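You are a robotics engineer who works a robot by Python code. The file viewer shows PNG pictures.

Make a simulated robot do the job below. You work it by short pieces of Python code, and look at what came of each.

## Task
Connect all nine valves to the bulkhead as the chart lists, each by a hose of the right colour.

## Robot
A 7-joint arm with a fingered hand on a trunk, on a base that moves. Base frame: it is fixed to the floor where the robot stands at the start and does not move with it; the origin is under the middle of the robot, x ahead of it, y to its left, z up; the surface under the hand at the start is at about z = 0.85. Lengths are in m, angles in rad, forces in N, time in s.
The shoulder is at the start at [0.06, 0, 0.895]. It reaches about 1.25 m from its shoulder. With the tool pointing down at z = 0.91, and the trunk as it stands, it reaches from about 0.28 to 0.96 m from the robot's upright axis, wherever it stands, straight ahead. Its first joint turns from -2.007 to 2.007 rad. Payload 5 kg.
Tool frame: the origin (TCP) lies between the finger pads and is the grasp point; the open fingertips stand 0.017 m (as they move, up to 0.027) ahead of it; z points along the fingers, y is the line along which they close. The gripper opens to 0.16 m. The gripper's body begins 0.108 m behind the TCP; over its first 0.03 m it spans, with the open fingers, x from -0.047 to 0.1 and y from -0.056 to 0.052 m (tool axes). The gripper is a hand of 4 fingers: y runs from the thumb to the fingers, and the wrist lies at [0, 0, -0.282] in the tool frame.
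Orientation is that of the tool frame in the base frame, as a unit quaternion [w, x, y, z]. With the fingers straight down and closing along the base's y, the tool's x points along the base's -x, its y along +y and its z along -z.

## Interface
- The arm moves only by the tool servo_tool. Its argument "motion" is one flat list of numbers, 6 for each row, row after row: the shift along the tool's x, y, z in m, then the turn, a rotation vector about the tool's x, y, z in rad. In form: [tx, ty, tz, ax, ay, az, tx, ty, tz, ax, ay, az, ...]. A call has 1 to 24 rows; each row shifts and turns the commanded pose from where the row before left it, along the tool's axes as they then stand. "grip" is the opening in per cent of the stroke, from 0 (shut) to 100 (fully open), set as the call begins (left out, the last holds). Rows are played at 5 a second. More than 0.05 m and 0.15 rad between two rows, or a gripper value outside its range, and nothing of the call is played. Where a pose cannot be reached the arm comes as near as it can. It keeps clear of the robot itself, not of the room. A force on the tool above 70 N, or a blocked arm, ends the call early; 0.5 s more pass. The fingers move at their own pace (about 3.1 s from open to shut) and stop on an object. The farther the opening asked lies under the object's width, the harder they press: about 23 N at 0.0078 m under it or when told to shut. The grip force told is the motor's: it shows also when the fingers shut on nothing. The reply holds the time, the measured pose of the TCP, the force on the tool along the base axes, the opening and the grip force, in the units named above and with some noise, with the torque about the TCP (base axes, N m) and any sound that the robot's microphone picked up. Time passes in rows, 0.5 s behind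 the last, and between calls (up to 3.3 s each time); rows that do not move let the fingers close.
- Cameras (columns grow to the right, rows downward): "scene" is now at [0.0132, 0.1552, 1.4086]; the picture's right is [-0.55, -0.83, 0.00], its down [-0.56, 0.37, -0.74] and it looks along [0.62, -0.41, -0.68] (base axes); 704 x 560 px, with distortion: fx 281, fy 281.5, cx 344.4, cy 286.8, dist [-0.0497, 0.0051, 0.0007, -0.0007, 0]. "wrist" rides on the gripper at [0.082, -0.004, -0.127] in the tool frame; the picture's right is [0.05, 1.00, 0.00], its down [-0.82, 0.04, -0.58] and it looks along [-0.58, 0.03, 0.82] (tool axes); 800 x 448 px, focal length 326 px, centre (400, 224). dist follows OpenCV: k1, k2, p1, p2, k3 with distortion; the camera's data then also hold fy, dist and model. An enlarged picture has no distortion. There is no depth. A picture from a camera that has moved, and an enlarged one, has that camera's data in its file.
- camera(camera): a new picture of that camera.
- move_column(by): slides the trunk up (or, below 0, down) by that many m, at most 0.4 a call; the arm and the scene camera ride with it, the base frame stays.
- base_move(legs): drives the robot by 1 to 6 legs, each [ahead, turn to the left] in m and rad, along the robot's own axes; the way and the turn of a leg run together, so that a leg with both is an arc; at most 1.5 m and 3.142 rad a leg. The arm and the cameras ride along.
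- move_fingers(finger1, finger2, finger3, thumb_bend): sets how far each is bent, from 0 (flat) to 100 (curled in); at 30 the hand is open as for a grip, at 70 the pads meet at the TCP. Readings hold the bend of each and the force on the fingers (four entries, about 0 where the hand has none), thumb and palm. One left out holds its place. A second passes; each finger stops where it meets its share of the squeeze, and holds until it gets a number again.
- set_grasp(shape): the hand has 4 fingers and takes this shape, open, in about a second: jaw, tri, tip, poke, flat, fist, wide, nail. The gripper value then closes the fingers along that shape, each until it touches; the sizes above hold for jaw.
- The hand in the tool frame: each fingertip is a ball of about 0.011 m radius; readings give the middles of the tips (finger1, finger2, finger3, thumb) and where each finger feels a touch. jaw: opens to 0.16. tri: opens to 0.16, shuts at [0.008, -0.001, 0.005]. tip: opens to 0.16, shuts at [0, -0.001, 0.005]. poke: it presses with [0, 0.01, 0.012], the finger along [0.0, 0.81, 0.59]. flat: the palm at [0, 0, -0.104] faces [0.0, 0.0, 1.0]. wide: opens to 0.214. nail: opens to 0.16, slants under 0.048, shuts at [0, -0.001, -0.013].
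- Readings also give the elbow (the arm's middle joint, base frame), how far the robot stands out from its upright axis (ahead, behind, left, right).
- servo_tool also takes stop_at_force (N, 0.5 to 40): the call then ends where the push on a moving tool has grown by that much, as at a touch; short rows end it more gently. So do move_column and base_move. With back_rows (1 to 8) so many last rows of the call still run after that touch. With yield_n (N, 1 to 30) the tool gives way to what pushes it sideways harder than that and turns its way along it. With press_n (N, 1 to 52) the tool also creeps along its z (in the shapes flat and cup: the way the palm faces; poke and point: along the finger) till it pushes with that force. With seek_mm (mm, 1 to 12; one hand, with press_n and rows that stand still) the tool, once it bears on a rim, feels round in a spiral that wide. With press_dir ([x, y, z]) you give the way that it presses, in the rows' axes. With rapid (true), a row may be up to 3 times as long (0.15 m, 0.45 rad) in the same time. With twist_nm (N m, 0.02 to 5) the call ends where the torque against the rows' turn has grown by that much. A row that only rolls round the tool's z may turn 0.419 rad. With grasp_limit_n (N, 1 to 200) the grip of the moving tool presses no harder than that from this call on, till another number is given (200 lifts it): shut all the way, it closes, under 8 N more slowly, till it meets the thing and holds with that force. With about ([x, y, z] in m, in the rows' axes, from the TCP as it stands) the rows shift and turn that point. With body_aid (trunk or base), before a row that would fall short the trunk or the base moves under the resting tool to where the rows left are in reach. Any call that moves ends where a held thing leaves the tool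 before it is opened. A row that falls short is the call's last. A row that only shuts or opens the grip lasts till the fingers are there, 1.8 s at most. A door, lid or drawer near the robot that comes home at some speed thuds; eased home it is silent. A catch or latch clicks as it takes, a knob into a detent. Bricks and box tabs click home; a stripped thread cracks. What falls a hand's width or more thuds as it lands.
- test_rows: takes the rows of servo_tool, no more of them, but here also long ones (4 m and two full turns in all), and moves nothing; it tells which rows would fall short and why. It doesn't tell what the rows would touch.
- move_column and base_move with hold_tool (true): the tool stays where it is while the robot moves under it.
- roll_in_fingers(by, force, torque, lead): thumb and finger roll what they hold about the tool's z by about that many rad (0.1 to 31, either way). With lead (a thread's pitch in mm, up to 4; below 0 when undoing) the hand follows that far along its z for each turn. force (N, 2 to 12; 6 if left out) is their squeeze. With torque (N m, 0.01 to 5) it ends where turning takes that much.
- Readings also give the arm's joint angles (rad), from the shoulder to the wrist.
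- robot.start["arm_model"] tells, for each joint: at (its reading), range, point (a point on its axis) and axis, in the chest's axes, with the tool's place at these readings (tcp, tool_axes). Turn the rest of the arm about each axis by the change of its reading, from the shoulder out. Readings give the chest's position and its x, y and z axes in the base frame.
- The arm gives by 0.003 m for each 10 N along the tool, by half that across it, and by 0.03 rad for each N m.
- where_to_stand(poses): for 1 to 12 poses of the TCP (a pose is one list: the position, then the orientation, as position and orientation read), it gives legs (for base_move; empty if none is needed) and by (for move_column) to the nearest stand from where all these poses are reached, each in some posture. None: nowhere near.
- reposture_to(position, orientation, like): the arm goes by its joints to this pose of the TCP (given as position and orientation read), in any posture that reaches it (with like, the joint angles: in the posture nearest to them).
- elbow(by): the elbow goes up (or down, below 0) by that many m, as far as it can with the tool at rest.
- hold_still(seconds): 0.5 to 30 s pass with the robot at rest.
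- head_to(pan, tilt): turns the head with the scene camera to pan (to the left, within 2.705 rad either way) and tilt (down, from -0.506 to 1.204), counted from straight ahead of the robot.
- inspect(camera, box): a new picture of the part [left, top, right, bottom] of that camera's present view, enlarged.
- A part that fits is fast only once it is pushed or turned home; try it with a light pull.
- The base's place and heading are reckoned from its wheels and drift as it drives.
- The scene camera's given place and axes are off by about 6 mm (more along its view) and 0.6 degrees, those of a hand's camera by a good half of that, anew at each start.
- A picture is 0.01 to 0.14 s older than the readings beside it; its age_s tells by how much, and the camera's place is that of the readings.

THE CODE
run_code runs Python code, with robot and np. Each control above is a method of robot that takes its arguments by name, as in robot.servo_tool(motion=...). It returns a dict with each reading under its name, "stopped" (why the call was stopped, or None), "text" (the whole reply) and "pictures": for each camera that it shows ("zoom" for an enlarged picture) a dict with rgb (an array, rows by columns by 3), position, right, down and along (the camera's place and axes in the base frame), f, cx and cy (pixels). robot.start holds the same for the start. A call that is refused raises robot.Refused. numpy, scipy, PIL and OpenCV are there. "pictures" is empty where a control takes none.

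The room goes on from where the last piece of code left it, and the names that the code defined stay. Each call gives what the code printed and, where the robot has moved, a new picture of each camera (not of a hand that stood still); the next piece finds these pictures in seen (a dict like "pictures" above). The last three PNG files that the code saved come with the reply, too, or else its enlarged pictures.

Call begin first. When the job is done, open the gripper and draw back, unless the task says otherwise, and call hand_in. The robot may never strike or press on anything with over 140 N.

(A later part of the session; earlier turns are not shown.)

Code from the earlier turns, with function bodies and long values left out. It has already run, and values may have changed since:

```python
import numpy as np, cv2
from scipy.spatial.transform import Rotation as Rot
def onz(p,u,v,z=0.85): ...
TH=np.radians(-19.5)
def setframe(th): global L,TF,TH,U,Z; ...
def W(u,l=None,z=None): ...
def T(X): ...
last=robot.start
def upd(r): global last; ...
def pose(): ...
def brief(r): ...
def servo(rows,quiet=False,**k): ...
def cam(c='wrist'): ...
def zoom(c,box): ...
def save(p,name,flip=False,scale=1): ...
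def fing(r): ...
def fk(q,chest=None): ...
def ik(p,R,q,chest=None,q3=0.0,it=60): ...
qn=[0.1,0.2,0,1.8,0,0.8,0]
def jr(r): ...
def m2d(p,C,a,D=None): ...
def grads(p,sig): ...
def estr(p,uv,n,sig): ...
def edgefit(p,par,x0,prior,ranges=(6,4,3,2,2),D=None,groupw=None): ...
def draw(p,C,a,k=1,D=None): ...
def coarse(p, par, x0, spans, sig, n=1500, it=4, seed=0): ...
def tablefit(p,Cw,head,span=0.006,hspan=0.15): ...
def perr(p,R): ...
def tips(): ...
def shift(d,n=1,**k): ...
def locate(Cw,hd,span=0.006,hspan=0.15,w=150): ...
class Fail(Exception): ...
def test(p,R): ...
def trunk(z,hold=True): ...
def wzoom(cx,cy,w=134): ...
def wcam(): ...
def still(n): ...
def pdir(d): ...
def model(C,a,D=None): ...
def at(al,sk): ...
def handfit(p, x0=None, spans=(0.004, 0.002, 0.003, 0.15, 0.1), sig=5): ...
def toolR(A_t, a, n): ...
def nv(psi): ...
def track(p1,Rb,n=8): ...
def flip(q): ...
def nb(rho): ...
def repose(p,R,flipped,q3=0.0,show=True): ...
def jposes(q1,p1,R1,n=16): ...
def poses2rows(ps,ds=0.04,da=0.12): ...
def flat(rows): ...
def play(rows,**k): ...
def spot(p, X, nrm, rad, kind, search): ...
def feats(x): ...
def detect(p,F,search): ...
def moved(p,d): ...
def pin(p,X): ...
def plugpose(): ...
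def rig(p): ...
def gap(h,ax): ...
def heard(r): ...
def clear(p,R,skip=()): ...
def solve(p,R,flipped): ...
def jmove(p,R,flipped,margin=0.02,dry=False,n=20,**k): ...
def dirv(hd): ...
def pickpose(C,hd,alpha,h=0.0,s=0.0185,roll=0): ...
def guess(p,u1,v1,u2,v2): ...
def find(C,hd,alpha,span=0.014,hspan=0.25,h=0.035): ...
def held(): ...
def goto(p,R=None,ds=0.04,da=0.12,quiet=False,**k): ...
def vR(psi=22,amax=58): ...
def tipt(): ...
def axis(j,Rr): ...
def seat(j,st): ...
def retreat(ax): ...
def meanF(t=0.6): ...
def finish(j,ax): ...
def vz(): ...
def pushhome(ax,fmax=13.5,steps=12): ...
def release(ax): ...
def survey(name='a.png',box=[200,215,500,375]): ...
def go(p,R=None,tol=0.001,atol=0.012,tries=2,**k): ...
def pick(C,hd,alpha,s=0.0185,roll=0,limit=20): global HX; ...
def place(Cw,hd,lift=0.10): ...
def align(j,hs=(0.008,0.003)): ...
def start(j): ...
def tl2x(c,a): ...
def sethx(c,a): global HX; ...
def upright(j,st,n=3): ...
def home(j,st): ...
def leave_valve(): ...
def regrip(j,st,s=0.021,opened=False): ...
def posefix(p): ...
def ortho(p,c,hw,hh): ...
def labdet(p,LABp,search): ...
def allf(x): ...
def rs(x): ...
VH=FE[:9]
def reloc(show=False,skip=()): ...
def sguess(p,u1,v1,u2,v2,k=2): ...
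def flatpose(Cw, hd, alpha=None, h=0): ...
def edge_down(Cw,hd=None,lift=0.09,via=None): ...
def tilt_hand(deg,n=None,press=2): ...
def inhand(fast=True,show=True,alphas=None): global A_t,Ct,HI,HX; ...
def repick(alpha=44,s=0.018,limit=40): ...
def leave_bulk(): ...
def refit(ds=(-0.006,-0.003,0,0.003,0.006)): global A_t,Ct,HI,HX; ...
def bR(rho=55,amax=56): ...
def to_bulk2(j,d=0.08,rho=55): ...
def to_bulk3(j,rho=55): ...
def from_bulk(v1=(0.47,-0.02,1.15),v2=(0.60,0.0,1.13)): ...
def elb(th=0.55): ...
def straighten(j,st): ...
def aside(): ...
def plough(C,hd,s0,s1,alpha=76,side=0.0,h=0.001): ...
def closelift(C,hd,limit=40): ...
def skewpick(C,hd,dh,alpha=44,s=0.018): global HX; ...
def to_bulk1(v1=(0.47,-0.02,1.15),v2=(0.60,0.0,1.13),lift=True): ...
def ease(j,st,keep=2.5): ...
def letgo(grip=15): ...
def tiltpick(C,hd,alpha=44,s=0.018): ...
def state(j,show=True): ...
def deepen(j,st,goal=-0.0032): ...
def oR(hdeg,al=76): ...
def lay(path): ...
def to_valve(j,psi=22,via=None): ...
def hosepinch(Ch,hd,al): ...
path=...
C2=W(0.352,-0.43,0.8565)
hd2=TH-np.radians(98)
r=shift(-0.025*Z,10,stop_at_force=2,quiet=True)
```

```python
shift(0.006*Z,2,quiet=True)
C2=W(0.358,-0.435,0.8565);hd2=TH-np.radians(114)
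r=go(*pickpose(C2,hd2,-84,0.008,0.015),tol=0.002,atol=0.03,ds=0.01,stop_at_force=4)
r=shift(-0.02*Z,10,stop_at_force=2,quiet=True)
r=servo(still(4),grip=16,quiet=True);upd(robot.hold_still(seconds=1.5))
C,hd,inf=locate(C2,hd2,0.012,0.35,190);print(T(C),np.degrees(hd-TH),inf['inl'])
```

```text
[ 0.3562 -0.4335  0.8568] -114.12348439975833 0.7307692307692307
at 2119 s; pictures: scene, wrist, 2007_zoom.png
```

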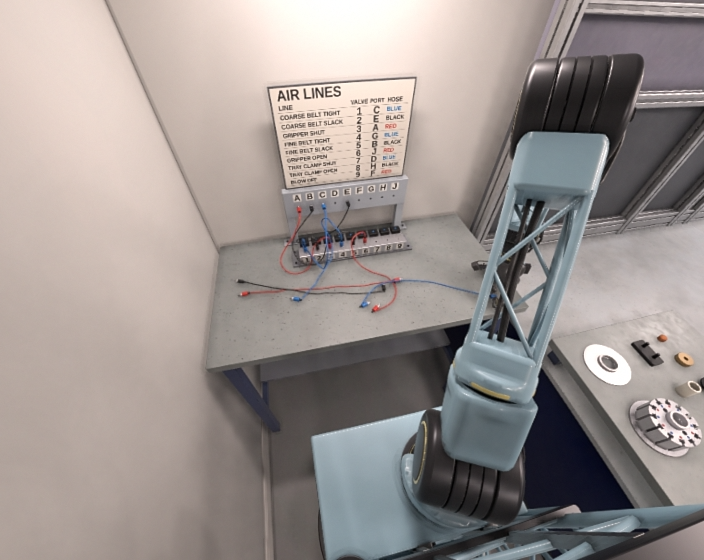

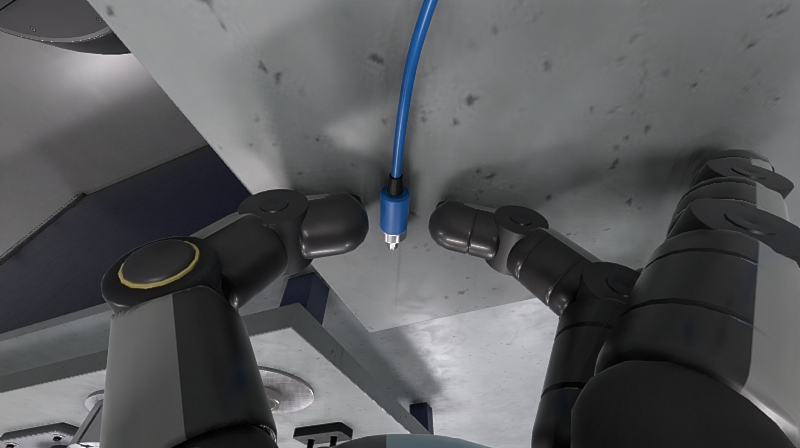

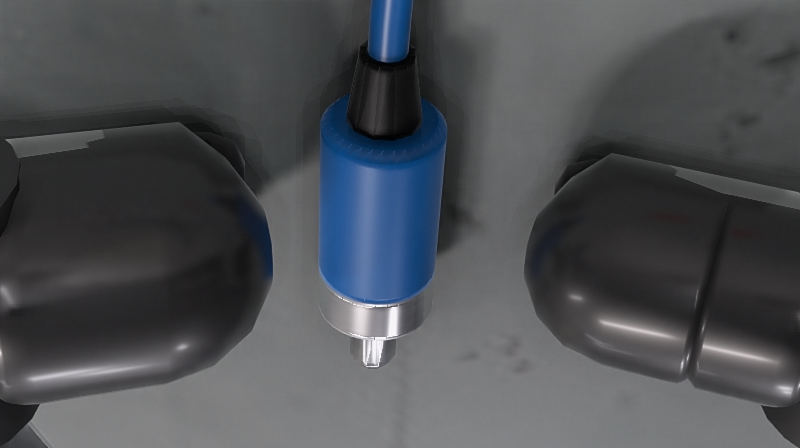

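```python
r=shift(0.15*Z,8,quiet=True);elb(0.3)
p,R=pickpose(C,hd,42,0.16)
r=jmove(p,R,False,margin=0.03);jr(r)
C,hd=find(C,hd,42)
tiltpick(C,hd,42,0.0195)
```

```text
elbow [ 0.42  0.39 -0.37  1.89  0.05  0.84 -0.37]
  q [ 0.37  0.43 -0.06  2.02 -1.02  1.01 -2.42] []
found [ 0.359  -0.4337  0.8569] -114.2 0.86
skew 0
touch: tips z [0.8854 0.8602 0.841  0.8634] [0.1, 0.0, 0.0, 0.0, 1.1, 0.0]
[20.0, 74.0, 18.0, 58.0] [[0.0306, 0.1043, -0.0001], [0.0003, 0.0115, -0.0121], [-0.03, 0.1056, -0.0008], [0.0001, -0.0181, -0.0145]] 0.0049 [0.1, 3.8, 4.1, 0.0, 3.9, 0.0] 4.9
[2.0, 74.0, 3.0, 59.0] [[0.0305, 0.1233, -0.0147], [-0.0003, 0.0107, -0.0122], [-0.0304, 0.1232, -0.014], [-0.0001, -0.0164, -0.0147]] 0.1294 [0.0, 7.9, 0.1, 0.0, 7.8, 0.0] 7.7
hand [ 2.89 -3.37  9.37] [47.6  0.7] 0.66
at 2144 s; pictures: scene, wrist, a.png, b.png
```

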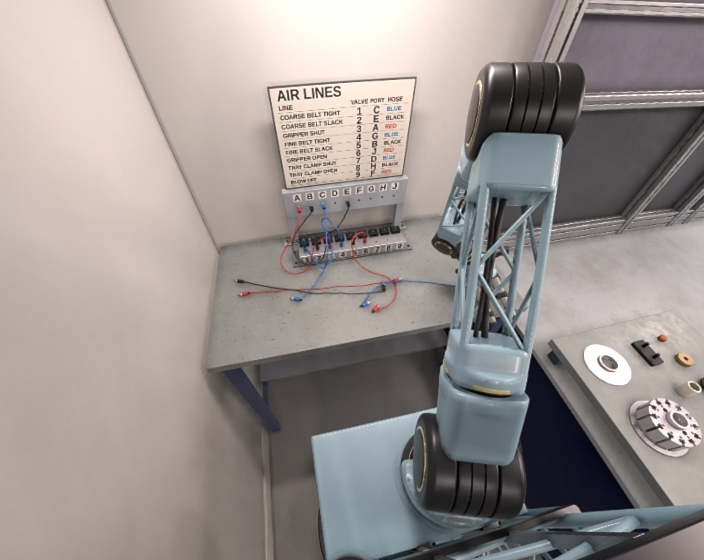

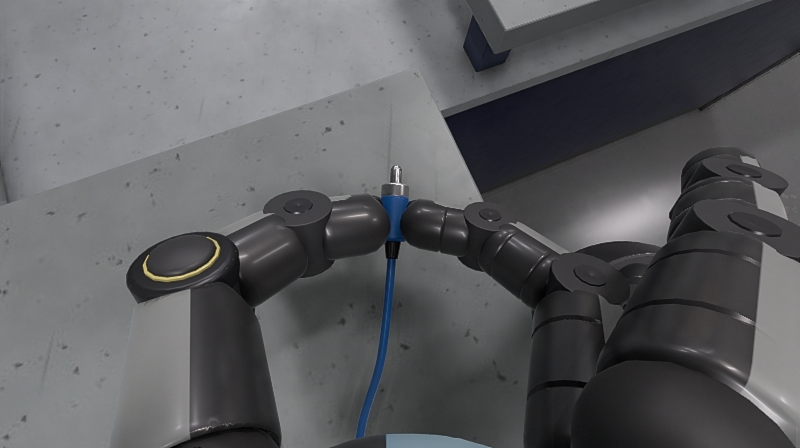

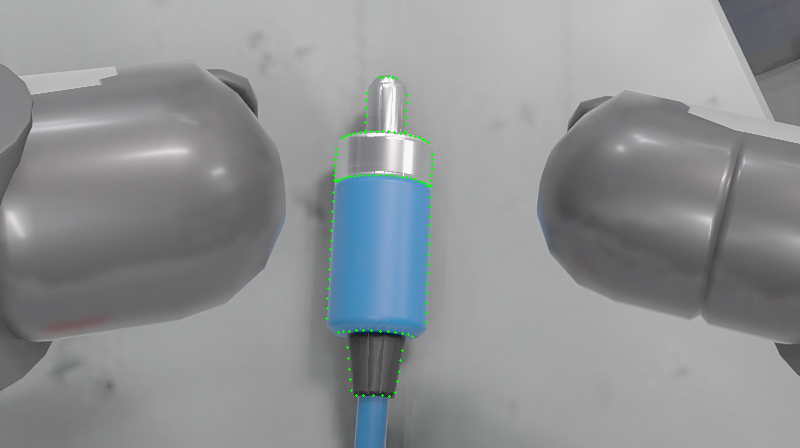

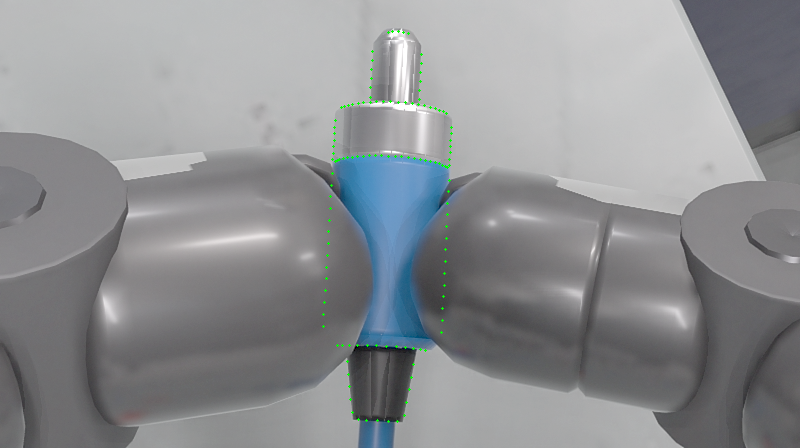

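```python
Rv=vR(22,52)
for j in (6,7,8):
    for d in (W(-0.13,-0.1,0.2),W(-0.06,0,0.13),W(0,0,0)):
        p=VH[j]+d-Rv@tipt();q=solve(p,Rv,False);print(j,q.round(2),flip(q)[4:].round(2),[ik(p,Rv,qn,None,q3)[0][4:].round(2) for q3 in (-0.5,0.5)])
jr(last)
```

```text
6 [ 0.55  0.19 -0.    2.11  1.23  0.67  2.82] [-1.91 -0.67 -0.32] [array([1.31, 0.77, 2.78]), array([1.13, 0.58, 2.88])]
6 [0.32 0.32 0.   2.11 1.56 0.49 2.63] [-1.58 -0.49 -0.51] [array([1.63, 0.65, 2.64]), array([1.46, 0.33, 2.65])]
6 [ 0.29  0.61 -0.    2.01  1.93  0.5   2.24] [-1.21 -0.5  -0.9 ] [array([1.94, 0.75, 2.4 ]), array([2.05, 0.26, 1.96])]
7 [ 0.62  0.23 -0.    2.05  1.19  0.73  2.82] [-1.95 -0.73 -0.33] [array([1.29, 0.84, 2.76]), array([1.06, 0.63, 2.9 ])]
7 [0.4  0.34 0.   2.08 1.48 0.54 2.66] [-1.66 -0.54 -0.49] [array([1.57, 0.71, 2.64]), array([1.34, 0.38, 2.72])]
7 [ 0.36  0.62 -0.    1.97  1.81  0.53  2.3 ] [-1.33 -0.53 -0.84] [array([1.88, 0.79, 2.42]), array([1.8 , 0.27, 2.15])]
8 [ 0.69  0.28 -0.    1.98  1.15  0.78  2.81] [-1.99 -0.78 -0.33] [array([1.27, 0.91, 2.75]), array([1.  , 0.67, 2.91])]
8 [0.47 0.37 0.   2.03 1.4  0.59 2.68] [-1.74 -0.59 -0.46] [array([1.52, 0.77, 2.65]), array([1.23, 0.42, 2.77])]
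8 [0.43 0.64 0.   1.93 1.7  0.56 2.36] [-1.44 -0.56 -0.78] [array([1.81, 0.83, 2.44]), array([1.57, 0.29, 2.32])]
  q [ 0.33  0.63 -0.1   2.05 -1.14  0.88 -2.19] []
at 2144 s; pictures: none, as the robot has not moved
```

```python
def repost(p,R,flipped):
    q=solve(p,R,flipped);x,y,z,w=Rot.from_matrix(R).as_quat()
    r=upd(robot.reposture_to(position=[float(v) for v in p],orientation=[float(w),float(x),float(y),float(z)],like=[float(v) for v in q]));brief(r);jr(r);return r
def to_valve(j,psi=22,via=None):
    p0,R=pose()
    go(p0+W(0.06,0.06,0.19),R,tol=0.005,atol=0.04);elb()
    Rv=vR(psi);l=T(VH[j])[1]
    repost(via if via is not None else W(0.54,l-0.1,1.12),Rv,True)
    go(VH[j]+W(-0.06,0,0.13)-Rv@tipt(),Rv,tol=0.005,atol=0.04,stop_at_force=5);elb()
    inhand();Rv=vR(psi)
    r=go(VH[j]+0.022*Z-Rv@tipt(),Rv,tol=0.002,atol=0.02,stop_at_force=5);jr(r)
    return state(j)
st=to_valve(6)
save(rig(cam()),'a.png',True,1.5)
```

```text
Traceback (most recent call last):
  File "code184", line 14, in <module>
    st=to_valve(6)
  File "code184", line 9, in to_valve
    repost(via if via is not None else W(0.54,l-0.1,1.12),Rv,True)
    ~~~~~~^^^^^^^^^^^^^^^^^^^^^^^^^^^^^^^^^^^^^^^^^^^^^^^^^^^^^^^^
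  File "code184", line 4, in repost
    r=upd(robot.reposture_to(position=[float(v) for v in p],orientation=[float(w),float(x),float(y),float(z)],like=[float(v) for v in q]));brief(r);jr(r);return r
          ~~~~~~~~~~~~~~~~~~^^^^^^^^^^^^^^^^^^^^^^^^^^^^^^^^^^^^^^^^^^^^^^^^^^^^^^^^^^^^^^^^^^^^^^^^^^^^^^^^^^^^^^^^^^^^^^^^^^^^^^^^^^^^^
Refused: it found no way there; nothing moved
at 2147 s; pictures: scene, wrist
```

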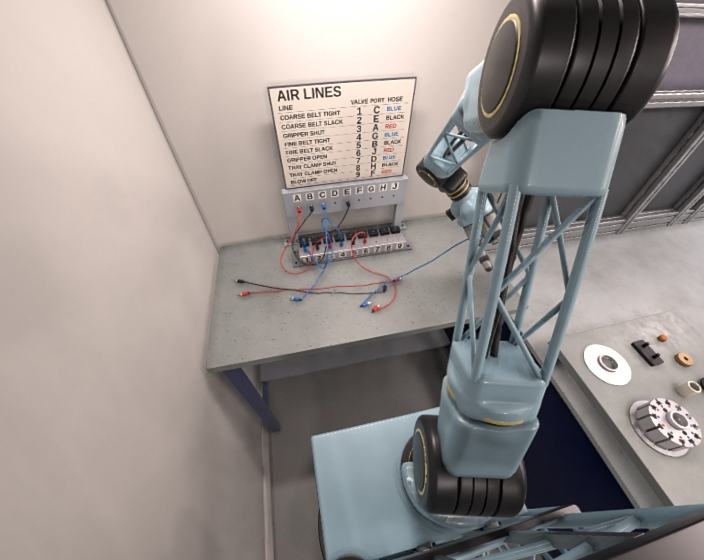

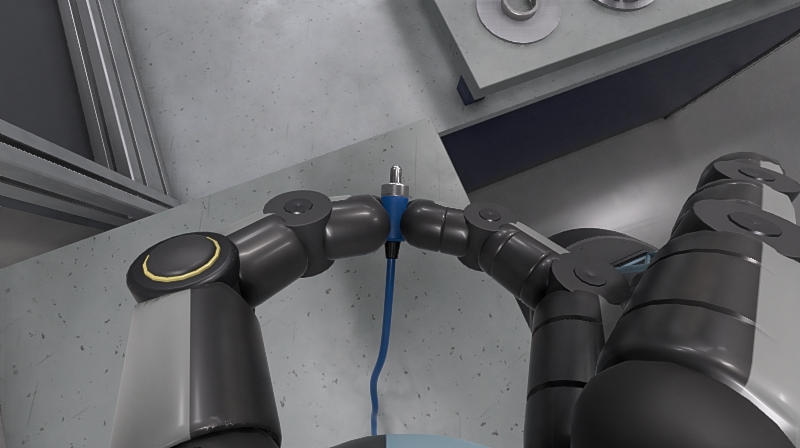

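```python
def to_valve(j,psi=22,via=None,lift=True):
    p0,R=pose()
    if lift:go(p0+W(0.06,0.06,0.19),R,tol=0.005,atol=0.04);elb()
    Rv=vR(psi);l=T(VH[j])[1]
    r=jmove(via if via is not None else W(0.55,l-0.1,1.10),Rv,True,margin=0.03);elb();jr(last)
    go(VH[j]+W(-0.06,0,0.13)-Rv@tipt(),Rv,tol=0.005,atol=0.04,stop_at_force=5);elb()
    inhand();Rv=vR(psi)
    r=go(VH[j]+0.022*Z-Rv@tipt(),Rv,tol=0.002,atol=0.02,stop_at_force=5);jr(r)
    return state(j)
st=to_valve(6,lift=False)
save(rig(cam()),'a.png',True,1.5)
```

```text
other posture [ 1.66  0.75  1.5   2.12 -0.59  0.31 -1.91] [ 0.55  0.21 -0.    2.12 -1.87 -0.67 -0.37]
elbow [ 1.57  0.48  1.24  2.13  0.54  0.3  -2.94]
  q [ 1.57  0.48  1.24  2.13  0.54  0.3  -2.94] ['out of reach, approached as far as the arm can: row 1']
elbow [ 1.19  0.55  1.07  2.12  0.52  0.07 -2.82]
hand [ 3.82 -3.48  9.55] [58.1 -0.1] 0.74
  q [ 1.13  0.99  1.08  2.06  0.08 -0.23 -2.68] []
  h 21.2 lat [-2.1 -1.4  0. ] tilt 1.6 alpha 59.7 inl 0.75 sd 0.2
at 2174 s; pictures: scene, wrist, a.png
```

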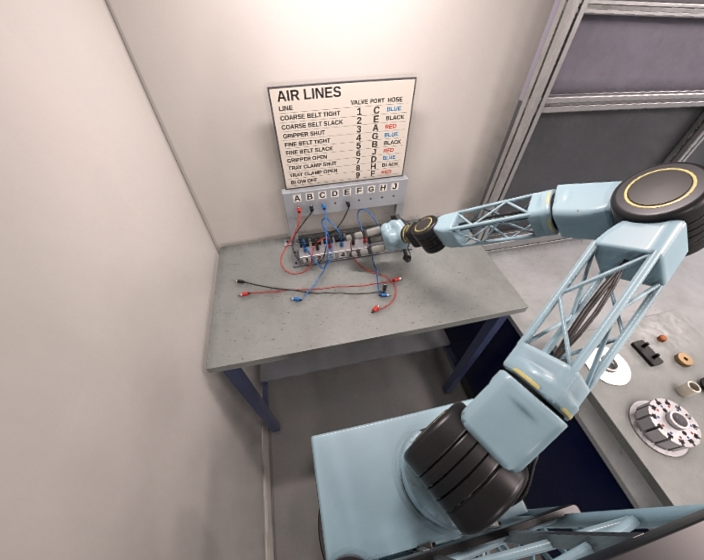

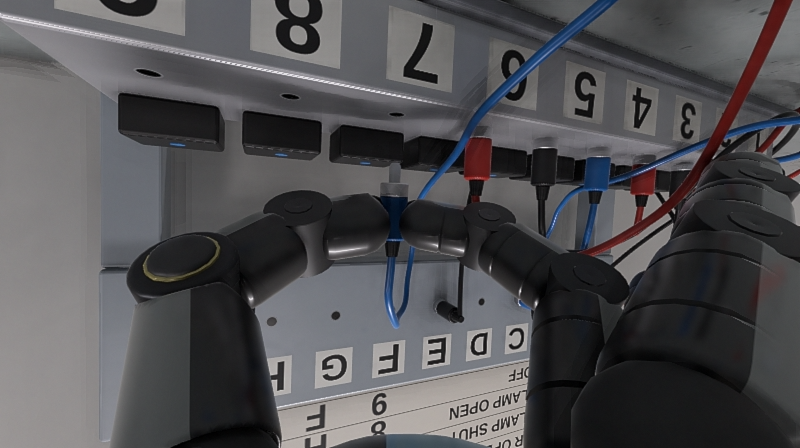

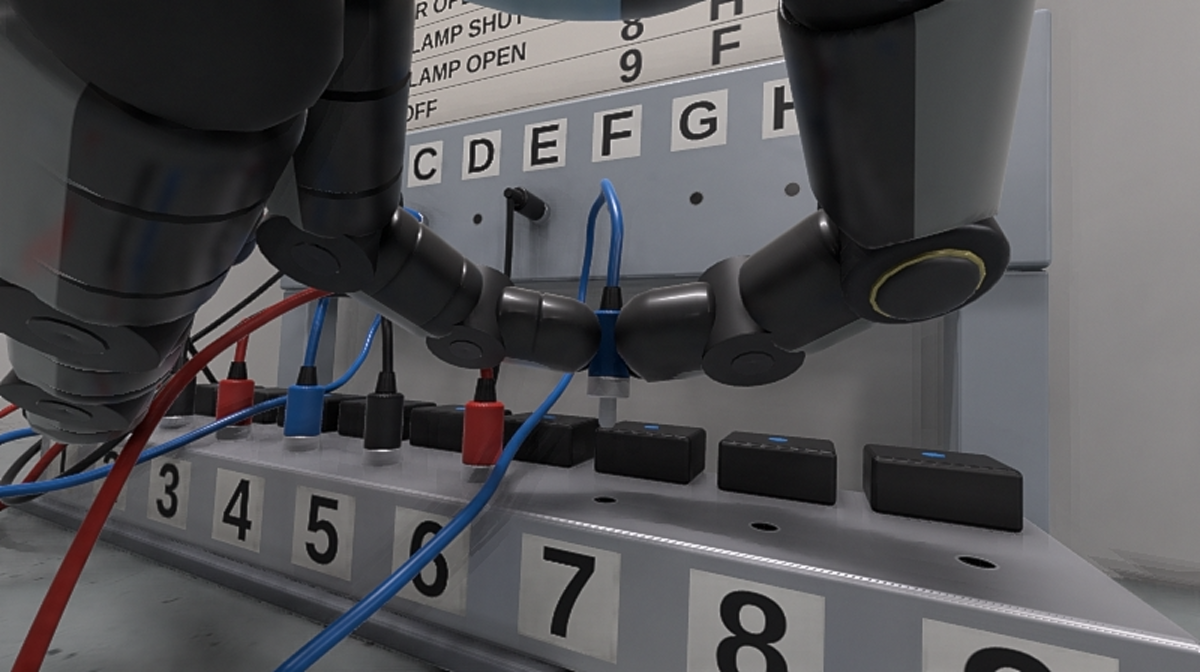

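```python
print(T(np.array(last['elbow'])),clear(*pose()))
st=start(6);jr(last)
st=regrip(6,st)
if st['tilt']>5:st=straighten(6,st)
save(wzoom(390,195,260),'b.png',True)
```

```text
[ 0.1403 -0.3697  1.3594] (0.0264, 'sol', 3)
  h 21.2 lat [-1.8 -1.1  0. ] tilt 2.5 alpha 60.6 inl 0.74 sd 0.2
  h 8.2 lat [ 0.5  0.1 -0. ] tilt 3.1 alpha 61.2 inl 0.75 sd 0.1
  h 3.1 lat [-0.2  0.   0. ] tilt 2.9 alpha 61.0 inl 0.74 sd 0.1
  h -2.2 lat [ 0.2  0.1 -0. ] tilt 3.1 alpha 61.2 inl 0.72 sd 0.2
  h -2.3 lat [ 0.5  0.2 -0. ] tilt 2.2 alpha 60.3 inl 0.72 sd 0.2
   F [0.8 1.3 4.2] slip 0.1
  h -2.6 lat [ 0.7  0.3 -0. ] tilt 0.7 alpha 58.7 inl 0.68 sd 0.1
   F [ 0.6 -0.2  3.9] slip 0.6
  h -2.8 lat [ 0.4  0.2 -0. ] tilt 0.4 alpha 58.2 inl 0.72 sd 0.2
   F [-1.4 -0.2  2.2] slip 1.2
  h -3.3 lat [ 0.9  0.4 -0. ] tilt 1.4 alpha 57.8 inl 0.62 sd 0.2
   F [-1.1  0.4  4.4] slip 0.1
  q [ 1.12  1.01  1.03  2.07 -0.06 -0.26 -2.57] []
  h -3.3 lat [ 0.9  0.3 -0. ] tilt 2.1 alpha 59.1 inl 0.87 sd 0.2
  h -3.2 lat [ 0.3  0.1 -0. ] tilt 1.9 alpha 58.3 inl 0.82 sd 0.1
   [0.0, 20.9, 0.0, 0.1, 20.6, 0.0] [None, [-0.0003, 0.0062, -0.0122], None, [0.0, -0.0072, -0.0139]] [0.1 0.6 2.8]
  h -3.2 lat [ 0.2  0.1 -0. ] tilt 2.4 alpha 55.9 inl 0.75 sd 0.2
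at 2206 s; pictures: scene, wrist, a.png, b.png
```

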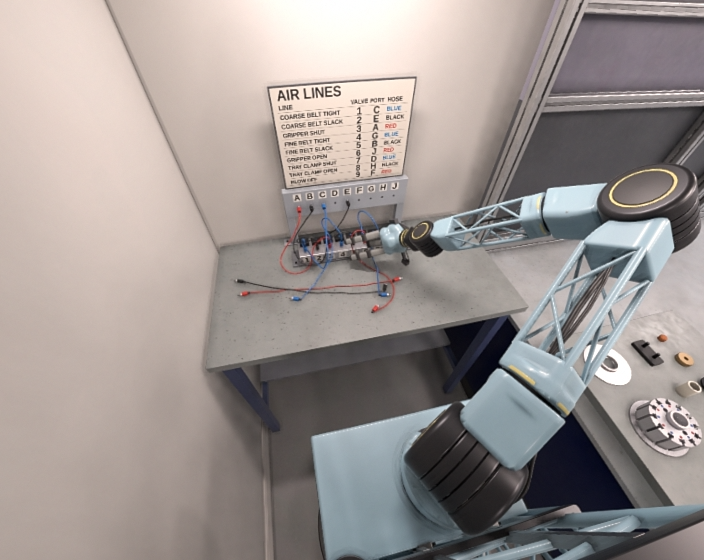

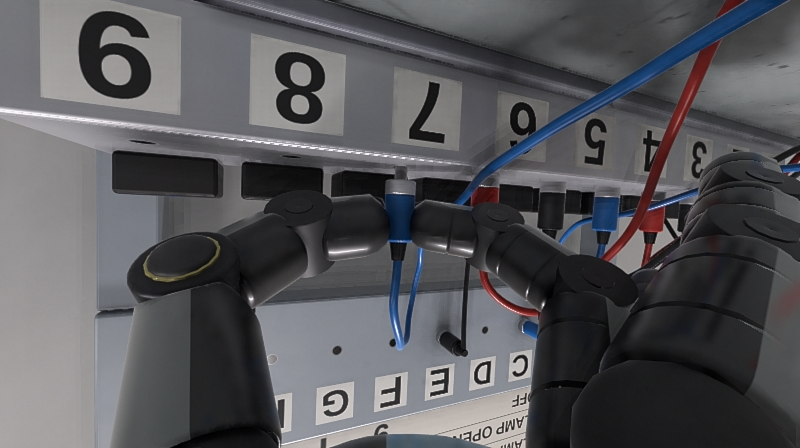

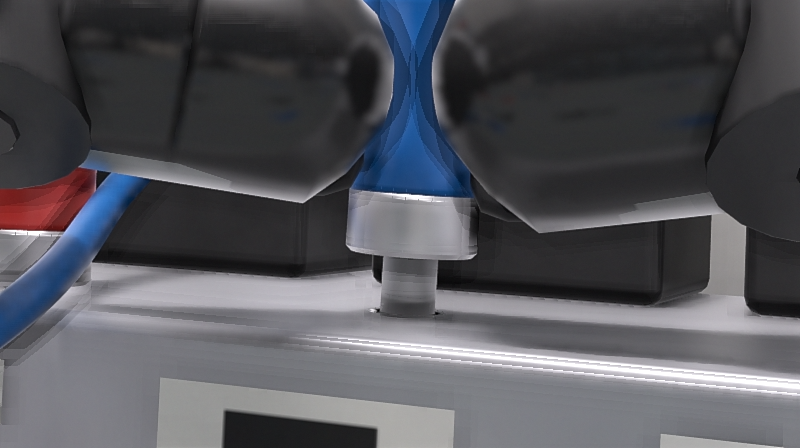

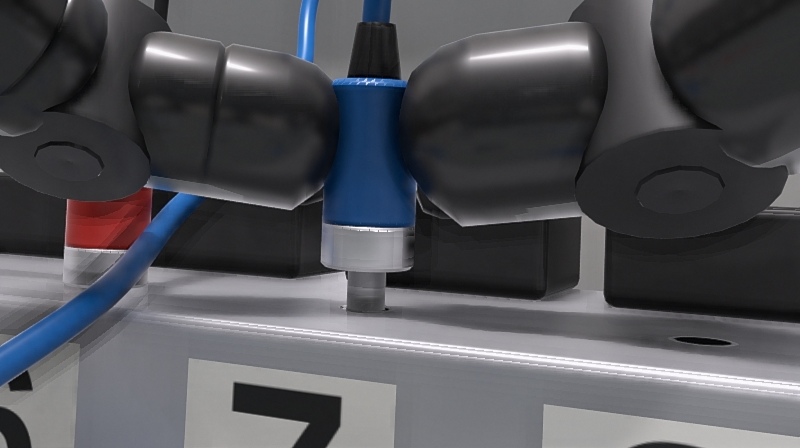

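```python
home(6,st);leave_valve();elb();jr(last)
aside();sv=survey('b.png')
```

```text
push [0.1 0.9 8.3] [];   push [ 0.   0.8 11.3] [];   push [0.9 0.8 8.8] ['heard: snap'];   push [ 1.7  1.2 13.4] [];   push [ 1.2  1.3 13.1] [];   push [ 1.3  0.2 15.9] [];
  h -9.1 lat [-0.4 -0.   0. ] tilt 3.5 alpha 54.8 inl 0.57 sd 0.1
t 2219.6 T [ 0.6245 -0.1137  0.9724] F [ 0.2  0.3 -0.8] M [-0.02  0.   -0.02] w 0.0172 gf 0.0 stop None
[]
elbow [ 1.64  0.72  1.45  2.23  0.24  0.04 -2.71]
  q [ 1.64  0.72  1.45  2.23  0.24  0.04 -2.71] ['out of reach, approached as far as the arm can: row 1']
  q [ 0.75  0.44  0.41  1.85 -1.06  1.18 -2.58] []
at 2228 s; pictures: scene, wrist, a.png, b.png
```

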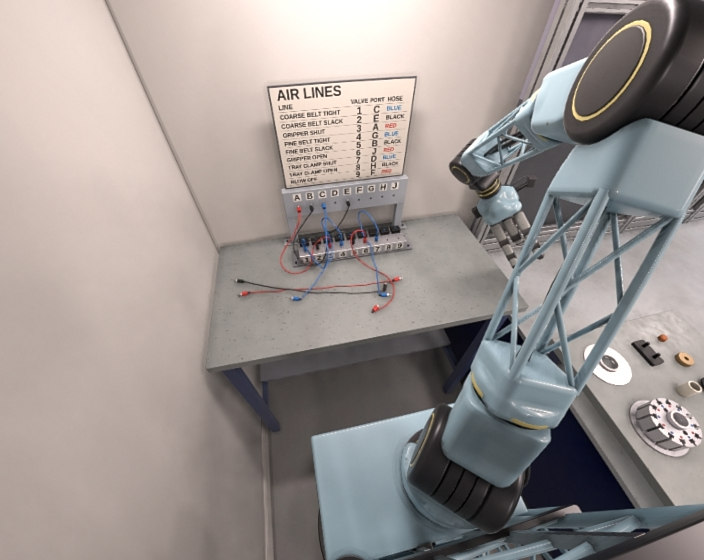

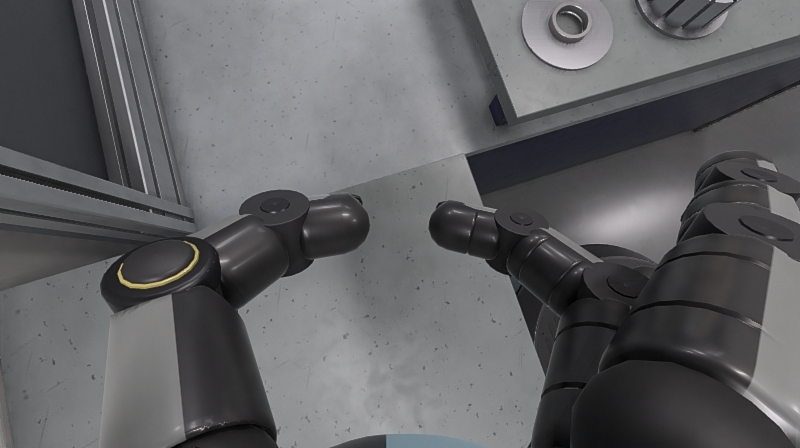

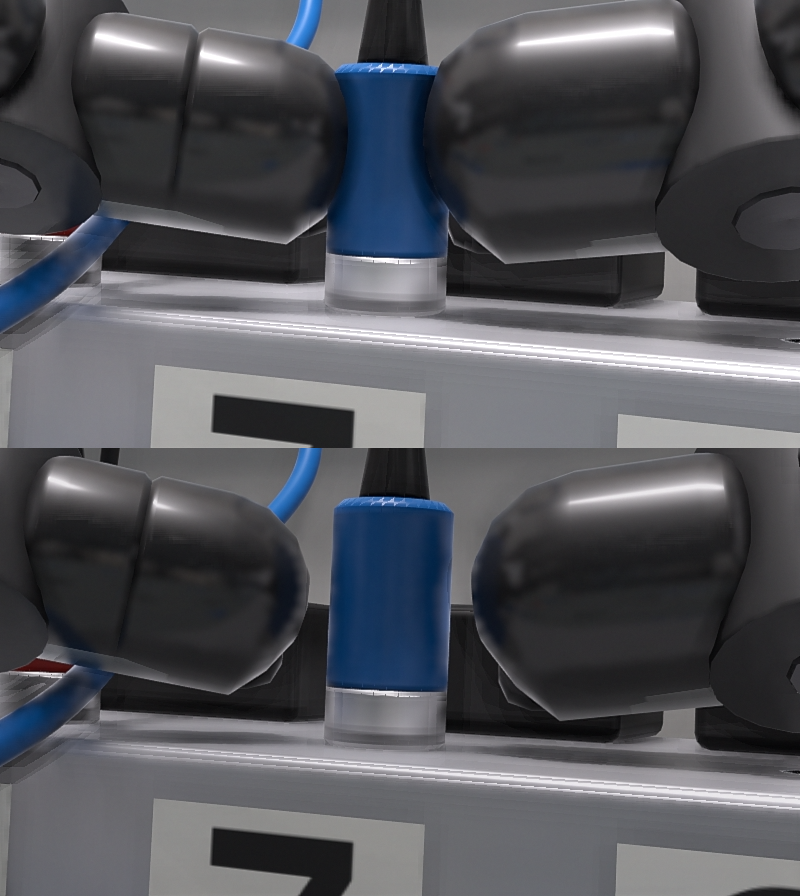

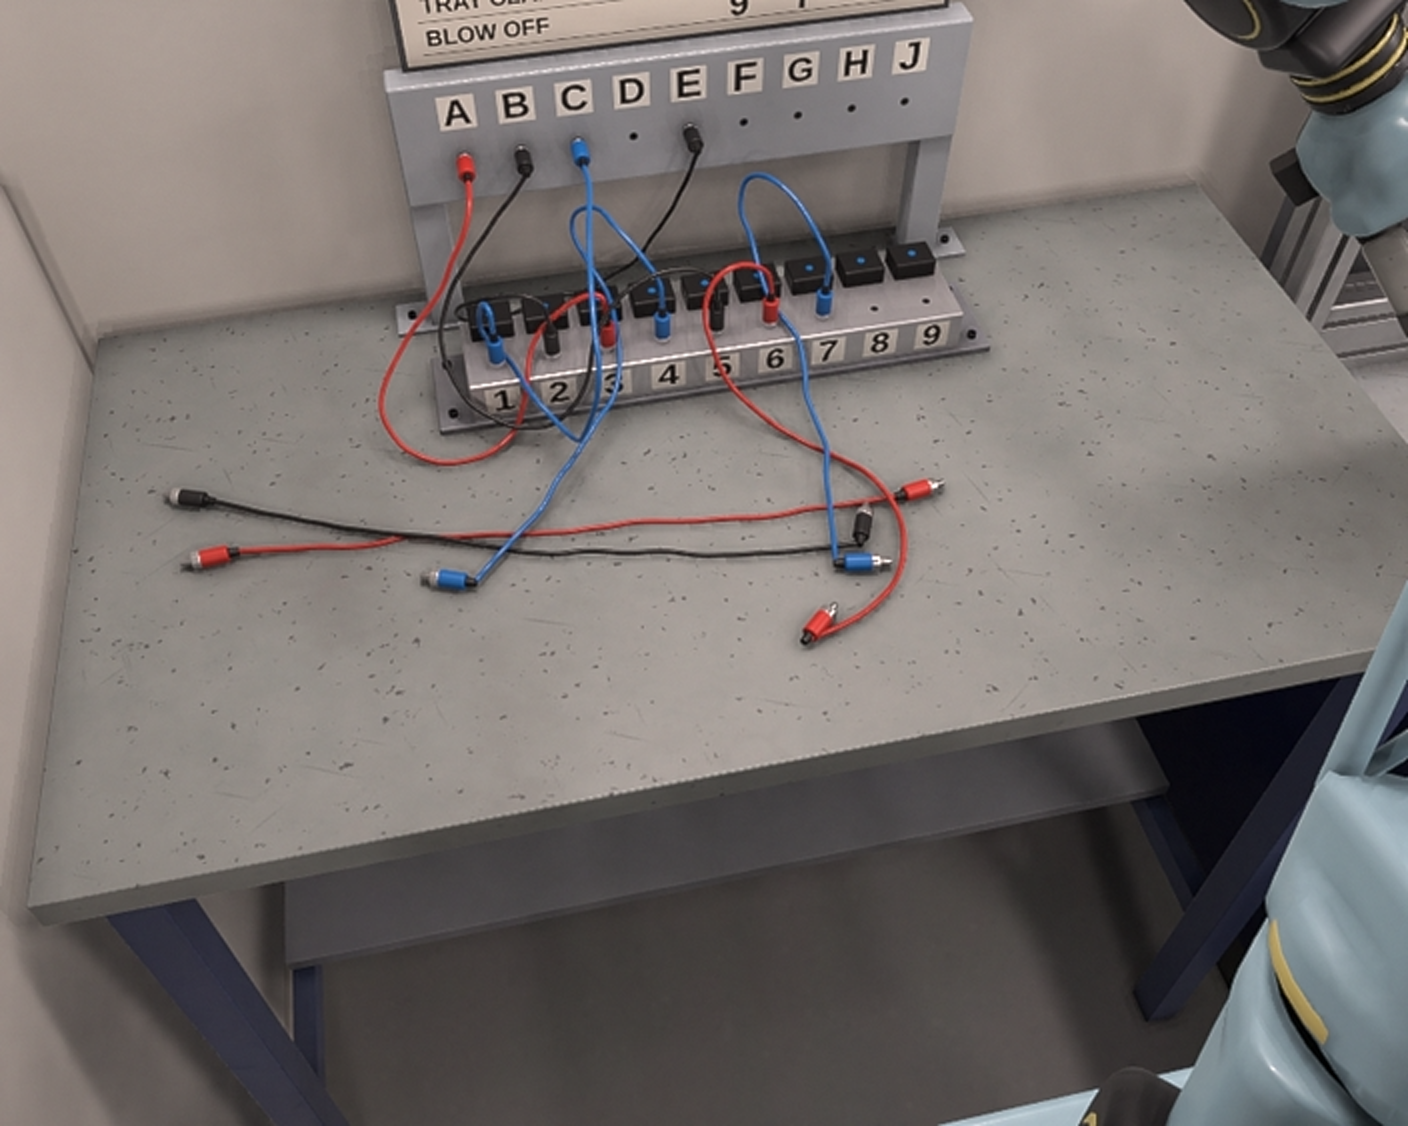

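```python
C,hd=sguess(sv,173,496,202,499)
print(clear(*pickpose(C,hd,76,0,0.0165),skip=('table',)),solve(*pickpose(C,hd,76,0,0.0165),False).round(2))
elb(0.3)
r=jmove(*pickpose(W(0.48,0.25,0.8565),hd,76,0.18),False,margin=0.05);elb();jr(r)
C0=C+W(0,-0.015,0)
go(*pickpose(C0,hd,76,0.07),tol=0.003,atol=0.03,stop_at_force=4);jr(last);print(T(np.array(last['elbow'])))
pw=rig(cam())
```

```text
guess [0.6216 0.4407 0.8565] 71
(0.0132, 'wallL', 10) [-0.49  0.83  0.    1.48  0.27  0.67  0.63]
elbow [ 0.5   0.41  0.1   1.85 -0.96  1.08 -2.65]
  q [-0.22  0.28  0.12  1.99  0.24  0.74  0.49] []
  q [-0.42  0.74  0.08  1.49  0.16  0.75  0.7 ] []
[0.2555 0.154  1.4375]
at 2250 s; pictures: scene, wrist
```

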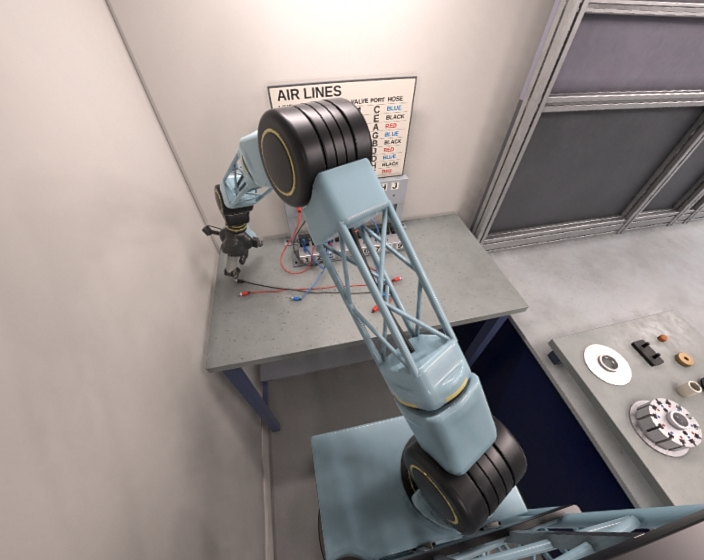

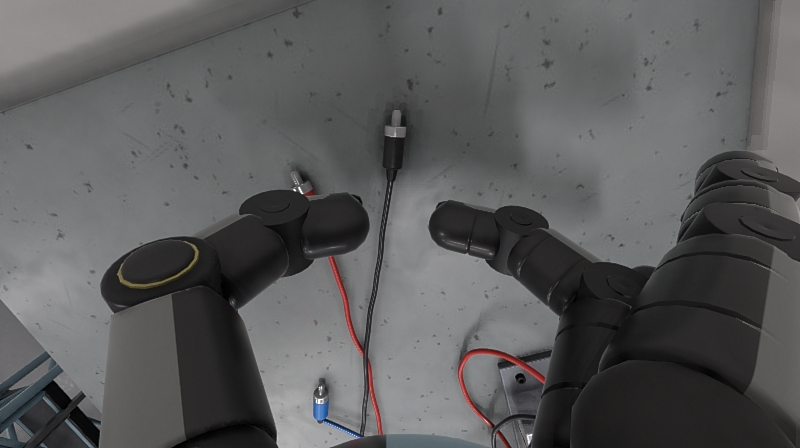

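```python
C,hd=guess(pw,396,127,393,166);C,hd,inf=locate(C,hd,0.006,0.15,190);print(T(C),np.degrees(hd-TH),inf['inl'])
for uv in ((10,110),(150,60),(290,8)):print('left edge',T(onz(pw,*uv,0.85)))
cl=clear(*pickpose(C,hd,75,0,0.0175,-1),skip=('table',));print(cl)
if cl[0]>0.008:
    go(*pickpose(C,hd,75,0.03,0.0175,-1),tol=0.002,atol=0.02,stop_at_force=3)
    C,hd=pick(C,hd,75,s=0.0175,roll=-1,limit=40)
```

```text
[0.6264 0.4427 0.8575] 67.98190099846889 0.7230769230769231
left edge [0.4009 0.519  0.85  ]
left edge [0.4983 0.5189 0.85  ]
left edge [0.5877 0.5197 0.85  ]
(0.0138, 'wallL', 10)
touch: tips z [0.8766 0.8631 0.8585 0.863 ] [0.0, 0.0, 3.7, 0.0, 0.1, 0.1]
[23.0, 74.0, 7.0, 58.0] [[0.0296, 0.1004, 0.0022], [0.0001, 0.0112, -0.0119], [-0.0295, 0.1162, -0.0073], [0.0003, -0.0177, -0.0134]] 0.0055 [0.1, 3.6, 5.0, 0.0, 3.6, 0.0] 4.8
[4.0, 74.0, 14.0, 59.0] [[0.03, 0.1233, -0.013], [0.0001, 0.0112, -0.0119], [-0.0301, 0.1096, -0.0018], [-0.0007, -0.0175, -0.0142]] 0.128 [0.1, 9.3, 0.0, 0.1, 9.3, 0.0] 8.8
hand [ 2.6  -3.06  4.06] [76.8 -1. ] 0.68
at 2266 s; pictures: scene, wrist, b.png
```

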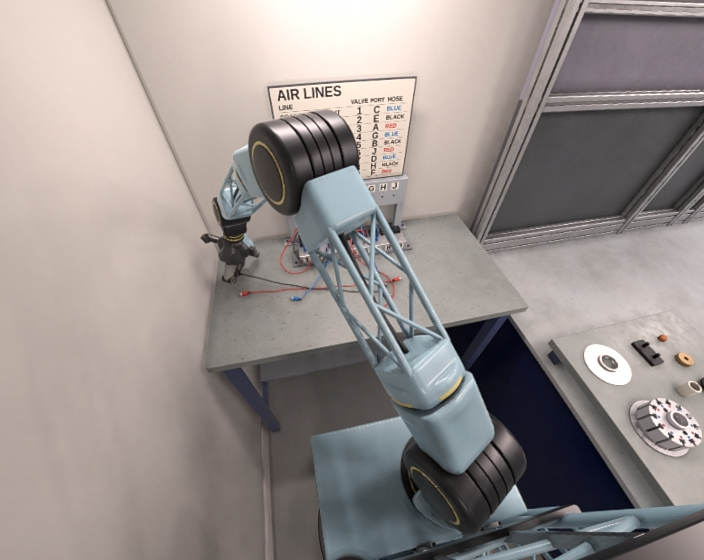

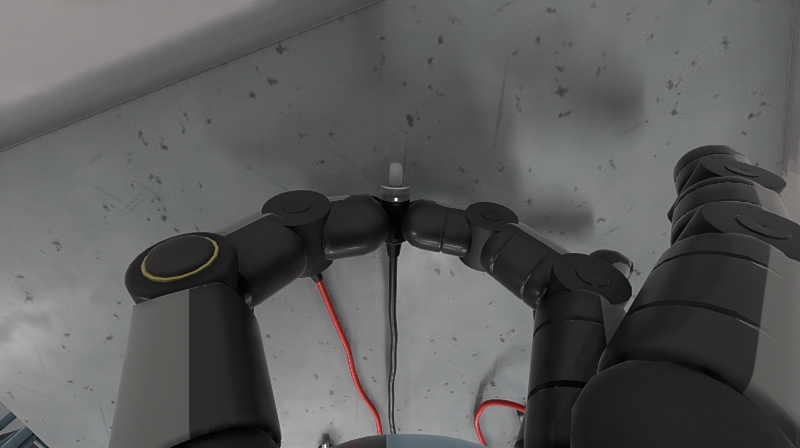

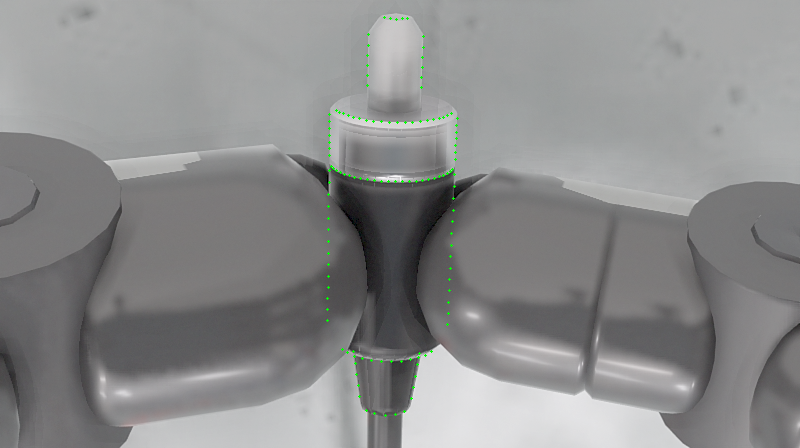

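```python
upd(robot.move_fingers(finger1=5,finger3=6));upd(robot.move_fingers(finger1=0,finger3=0));fing(last)
path=[(W(0.57,0.385,1.0),oR(75)),(W(0.50,0.33,1.18),oR(105,72)),(W(0.45,0.25,1.33),oR(140,72))]
for p,R in path:print(solve(p,R,False).round(2),clear(p,R))
lay(path)
```

```text
[2.0, 74.0, 1.0, 59.0] [[0.0298, 0.1234, -0.0125], [0.0001, 0.0112, -0.0119], [-0.0298, 0.1265, -0.0157], [-0.0007, -0.0175, -0.0142]] 0.1283 [0.0, 9.3, 0.0, 0.1, 9.3, 0.0] 9.3
[-0.47  0.56  0.    1.61  0.25  0.82  0.57] (0.0548, 'wallL', 10)
[-0.39  0.32  0.    1.58  0.33  1.22  0.01] (0.1136, 'wallL', 6)
[-0.32  0.25  0.    1.36  0.27  1.7  -0.54] (0.1379, 'wallL', 6)
  q [-0.05  0.26  0.33  1.36  0.21  1.68 -0.48] []
at 2290 s; pictures: scene, wrist
```

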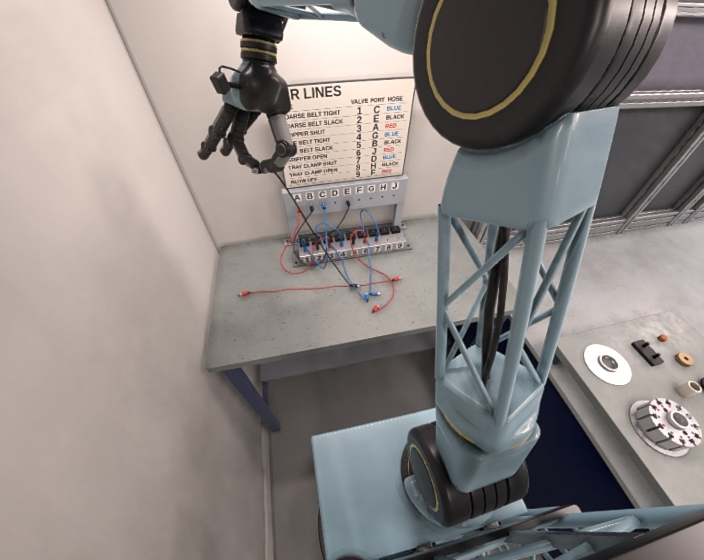

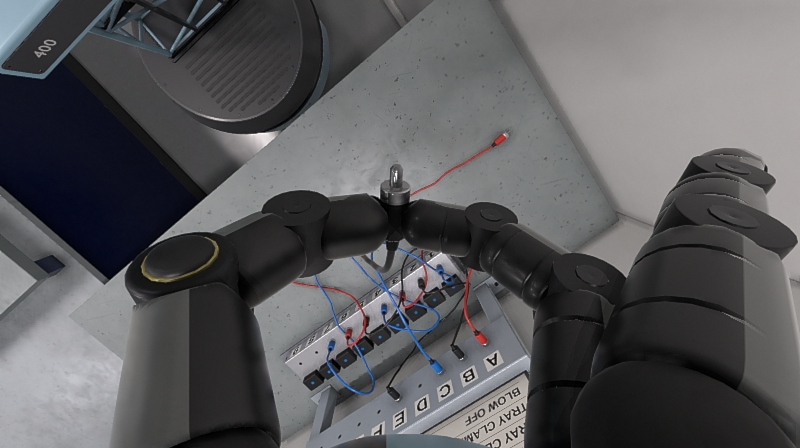

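```python
p=zoom('scene',[280,200,430,320]);save(p,'a.png',scale=2)
```

```text
at 2292 s; pictures: a.png
```

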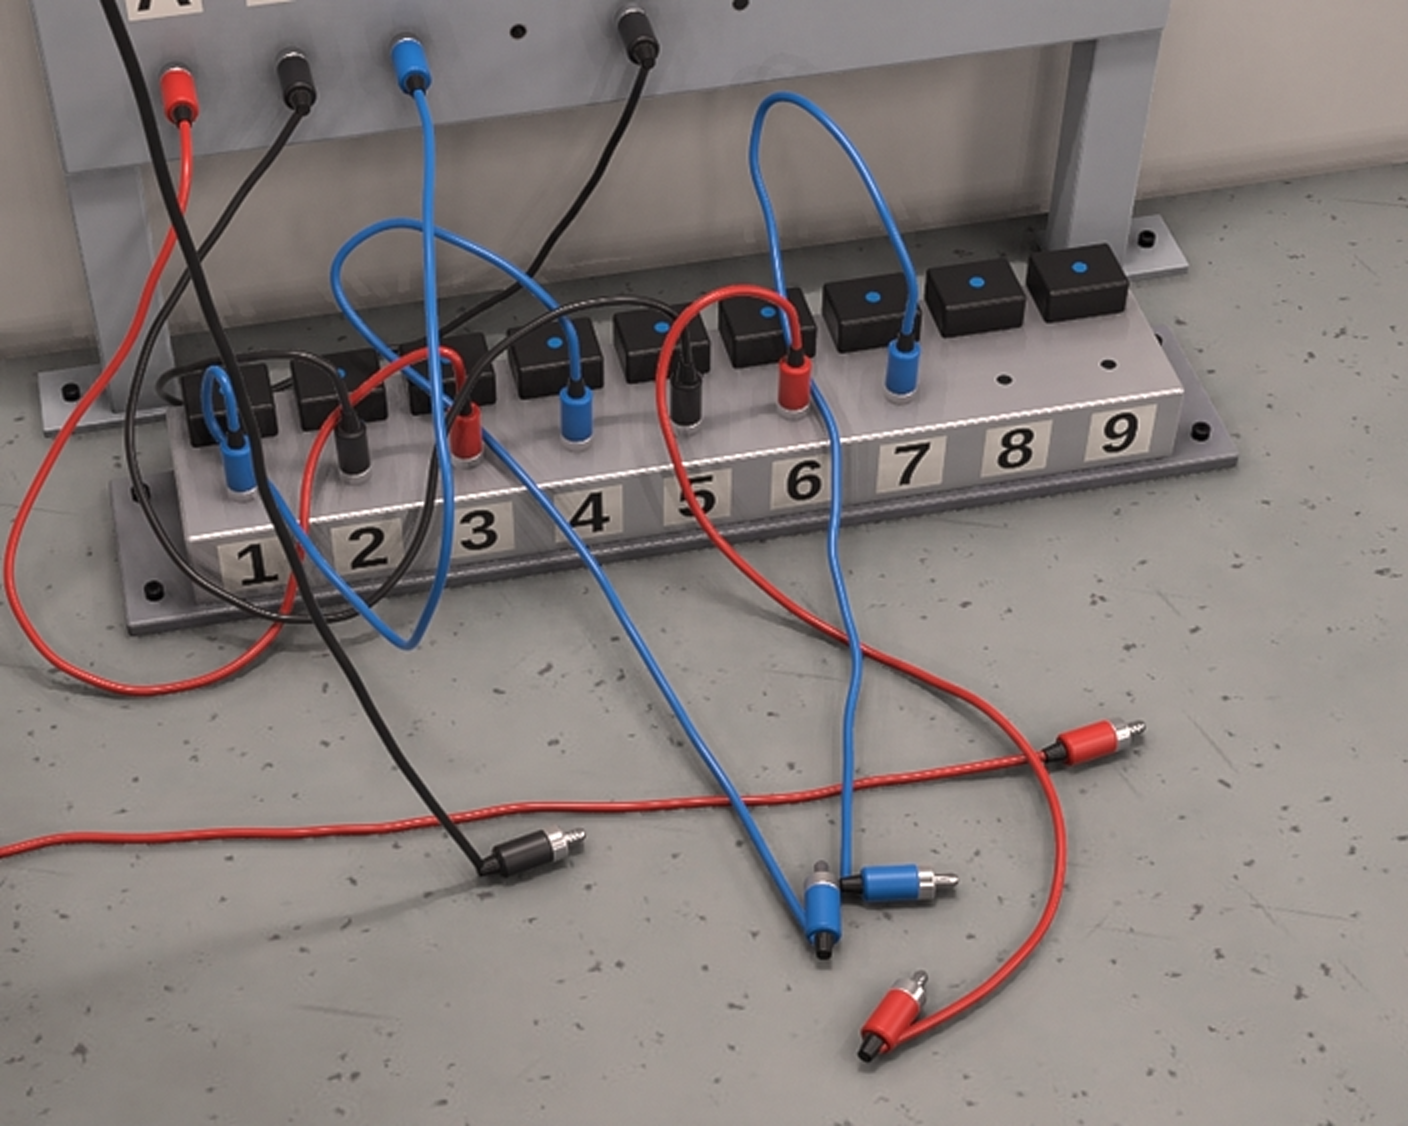

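```python
lay([(W(0.42,0.17,1.42),oR(190,76)),(W(0.40,0.11,1.425),oR(230,70)),(W(0.395,0.09,1.425),oR(260,62))])
upd(robot.hold_still(seconds=3))
lay([(W(0.395,0.08,1.36),oR(262,62)),(W(0.385,-0.08,1.26),oR(262,60)),(W(0.37,-0.23,1.12),oR(262,60)),(W(0.36,-0.335,0.99),oR(260,62))])
inhand(False)
hd=TH-np.radians(100);Cw=W(0.354,-0.385,0)
r=go(*flatpose(Cw,hd,62,0.02),tol=0.003,atol=0.03,ds=0.02,stop_at_force=3);jr(r)
r=shift(-0.03*Z,12,stop_at_force=2,quiet=True);print(r['stopped'] is not None,tips()[:,2]);inhand(False)
```

```text
q [-0.65  0.09 -0.26  1.39 -0.42  1.91 -2.66] []
elbow [ 0.22  0.28 -0.23  2.17 -0.67  0.68 -2.87]
  q [-0.09  0.32 -0.58  2.17 -0.51  0.62 -3.01] []
hand [ 3.9  -3.48  6.02] [88.9  0.5] 0.62
  q [ 0.22  0.51 -0.32  2.2  -0.84  0.42 -2.68] []
True [0.883  0.8688 0.8579 0.8706]
hand [ 3.72 -3.46  5.63] [86.9  0.5] 0.58
at 2343 s; pictures: scene, wrist, 2159_zoom.png, 2162_zoom.png
```

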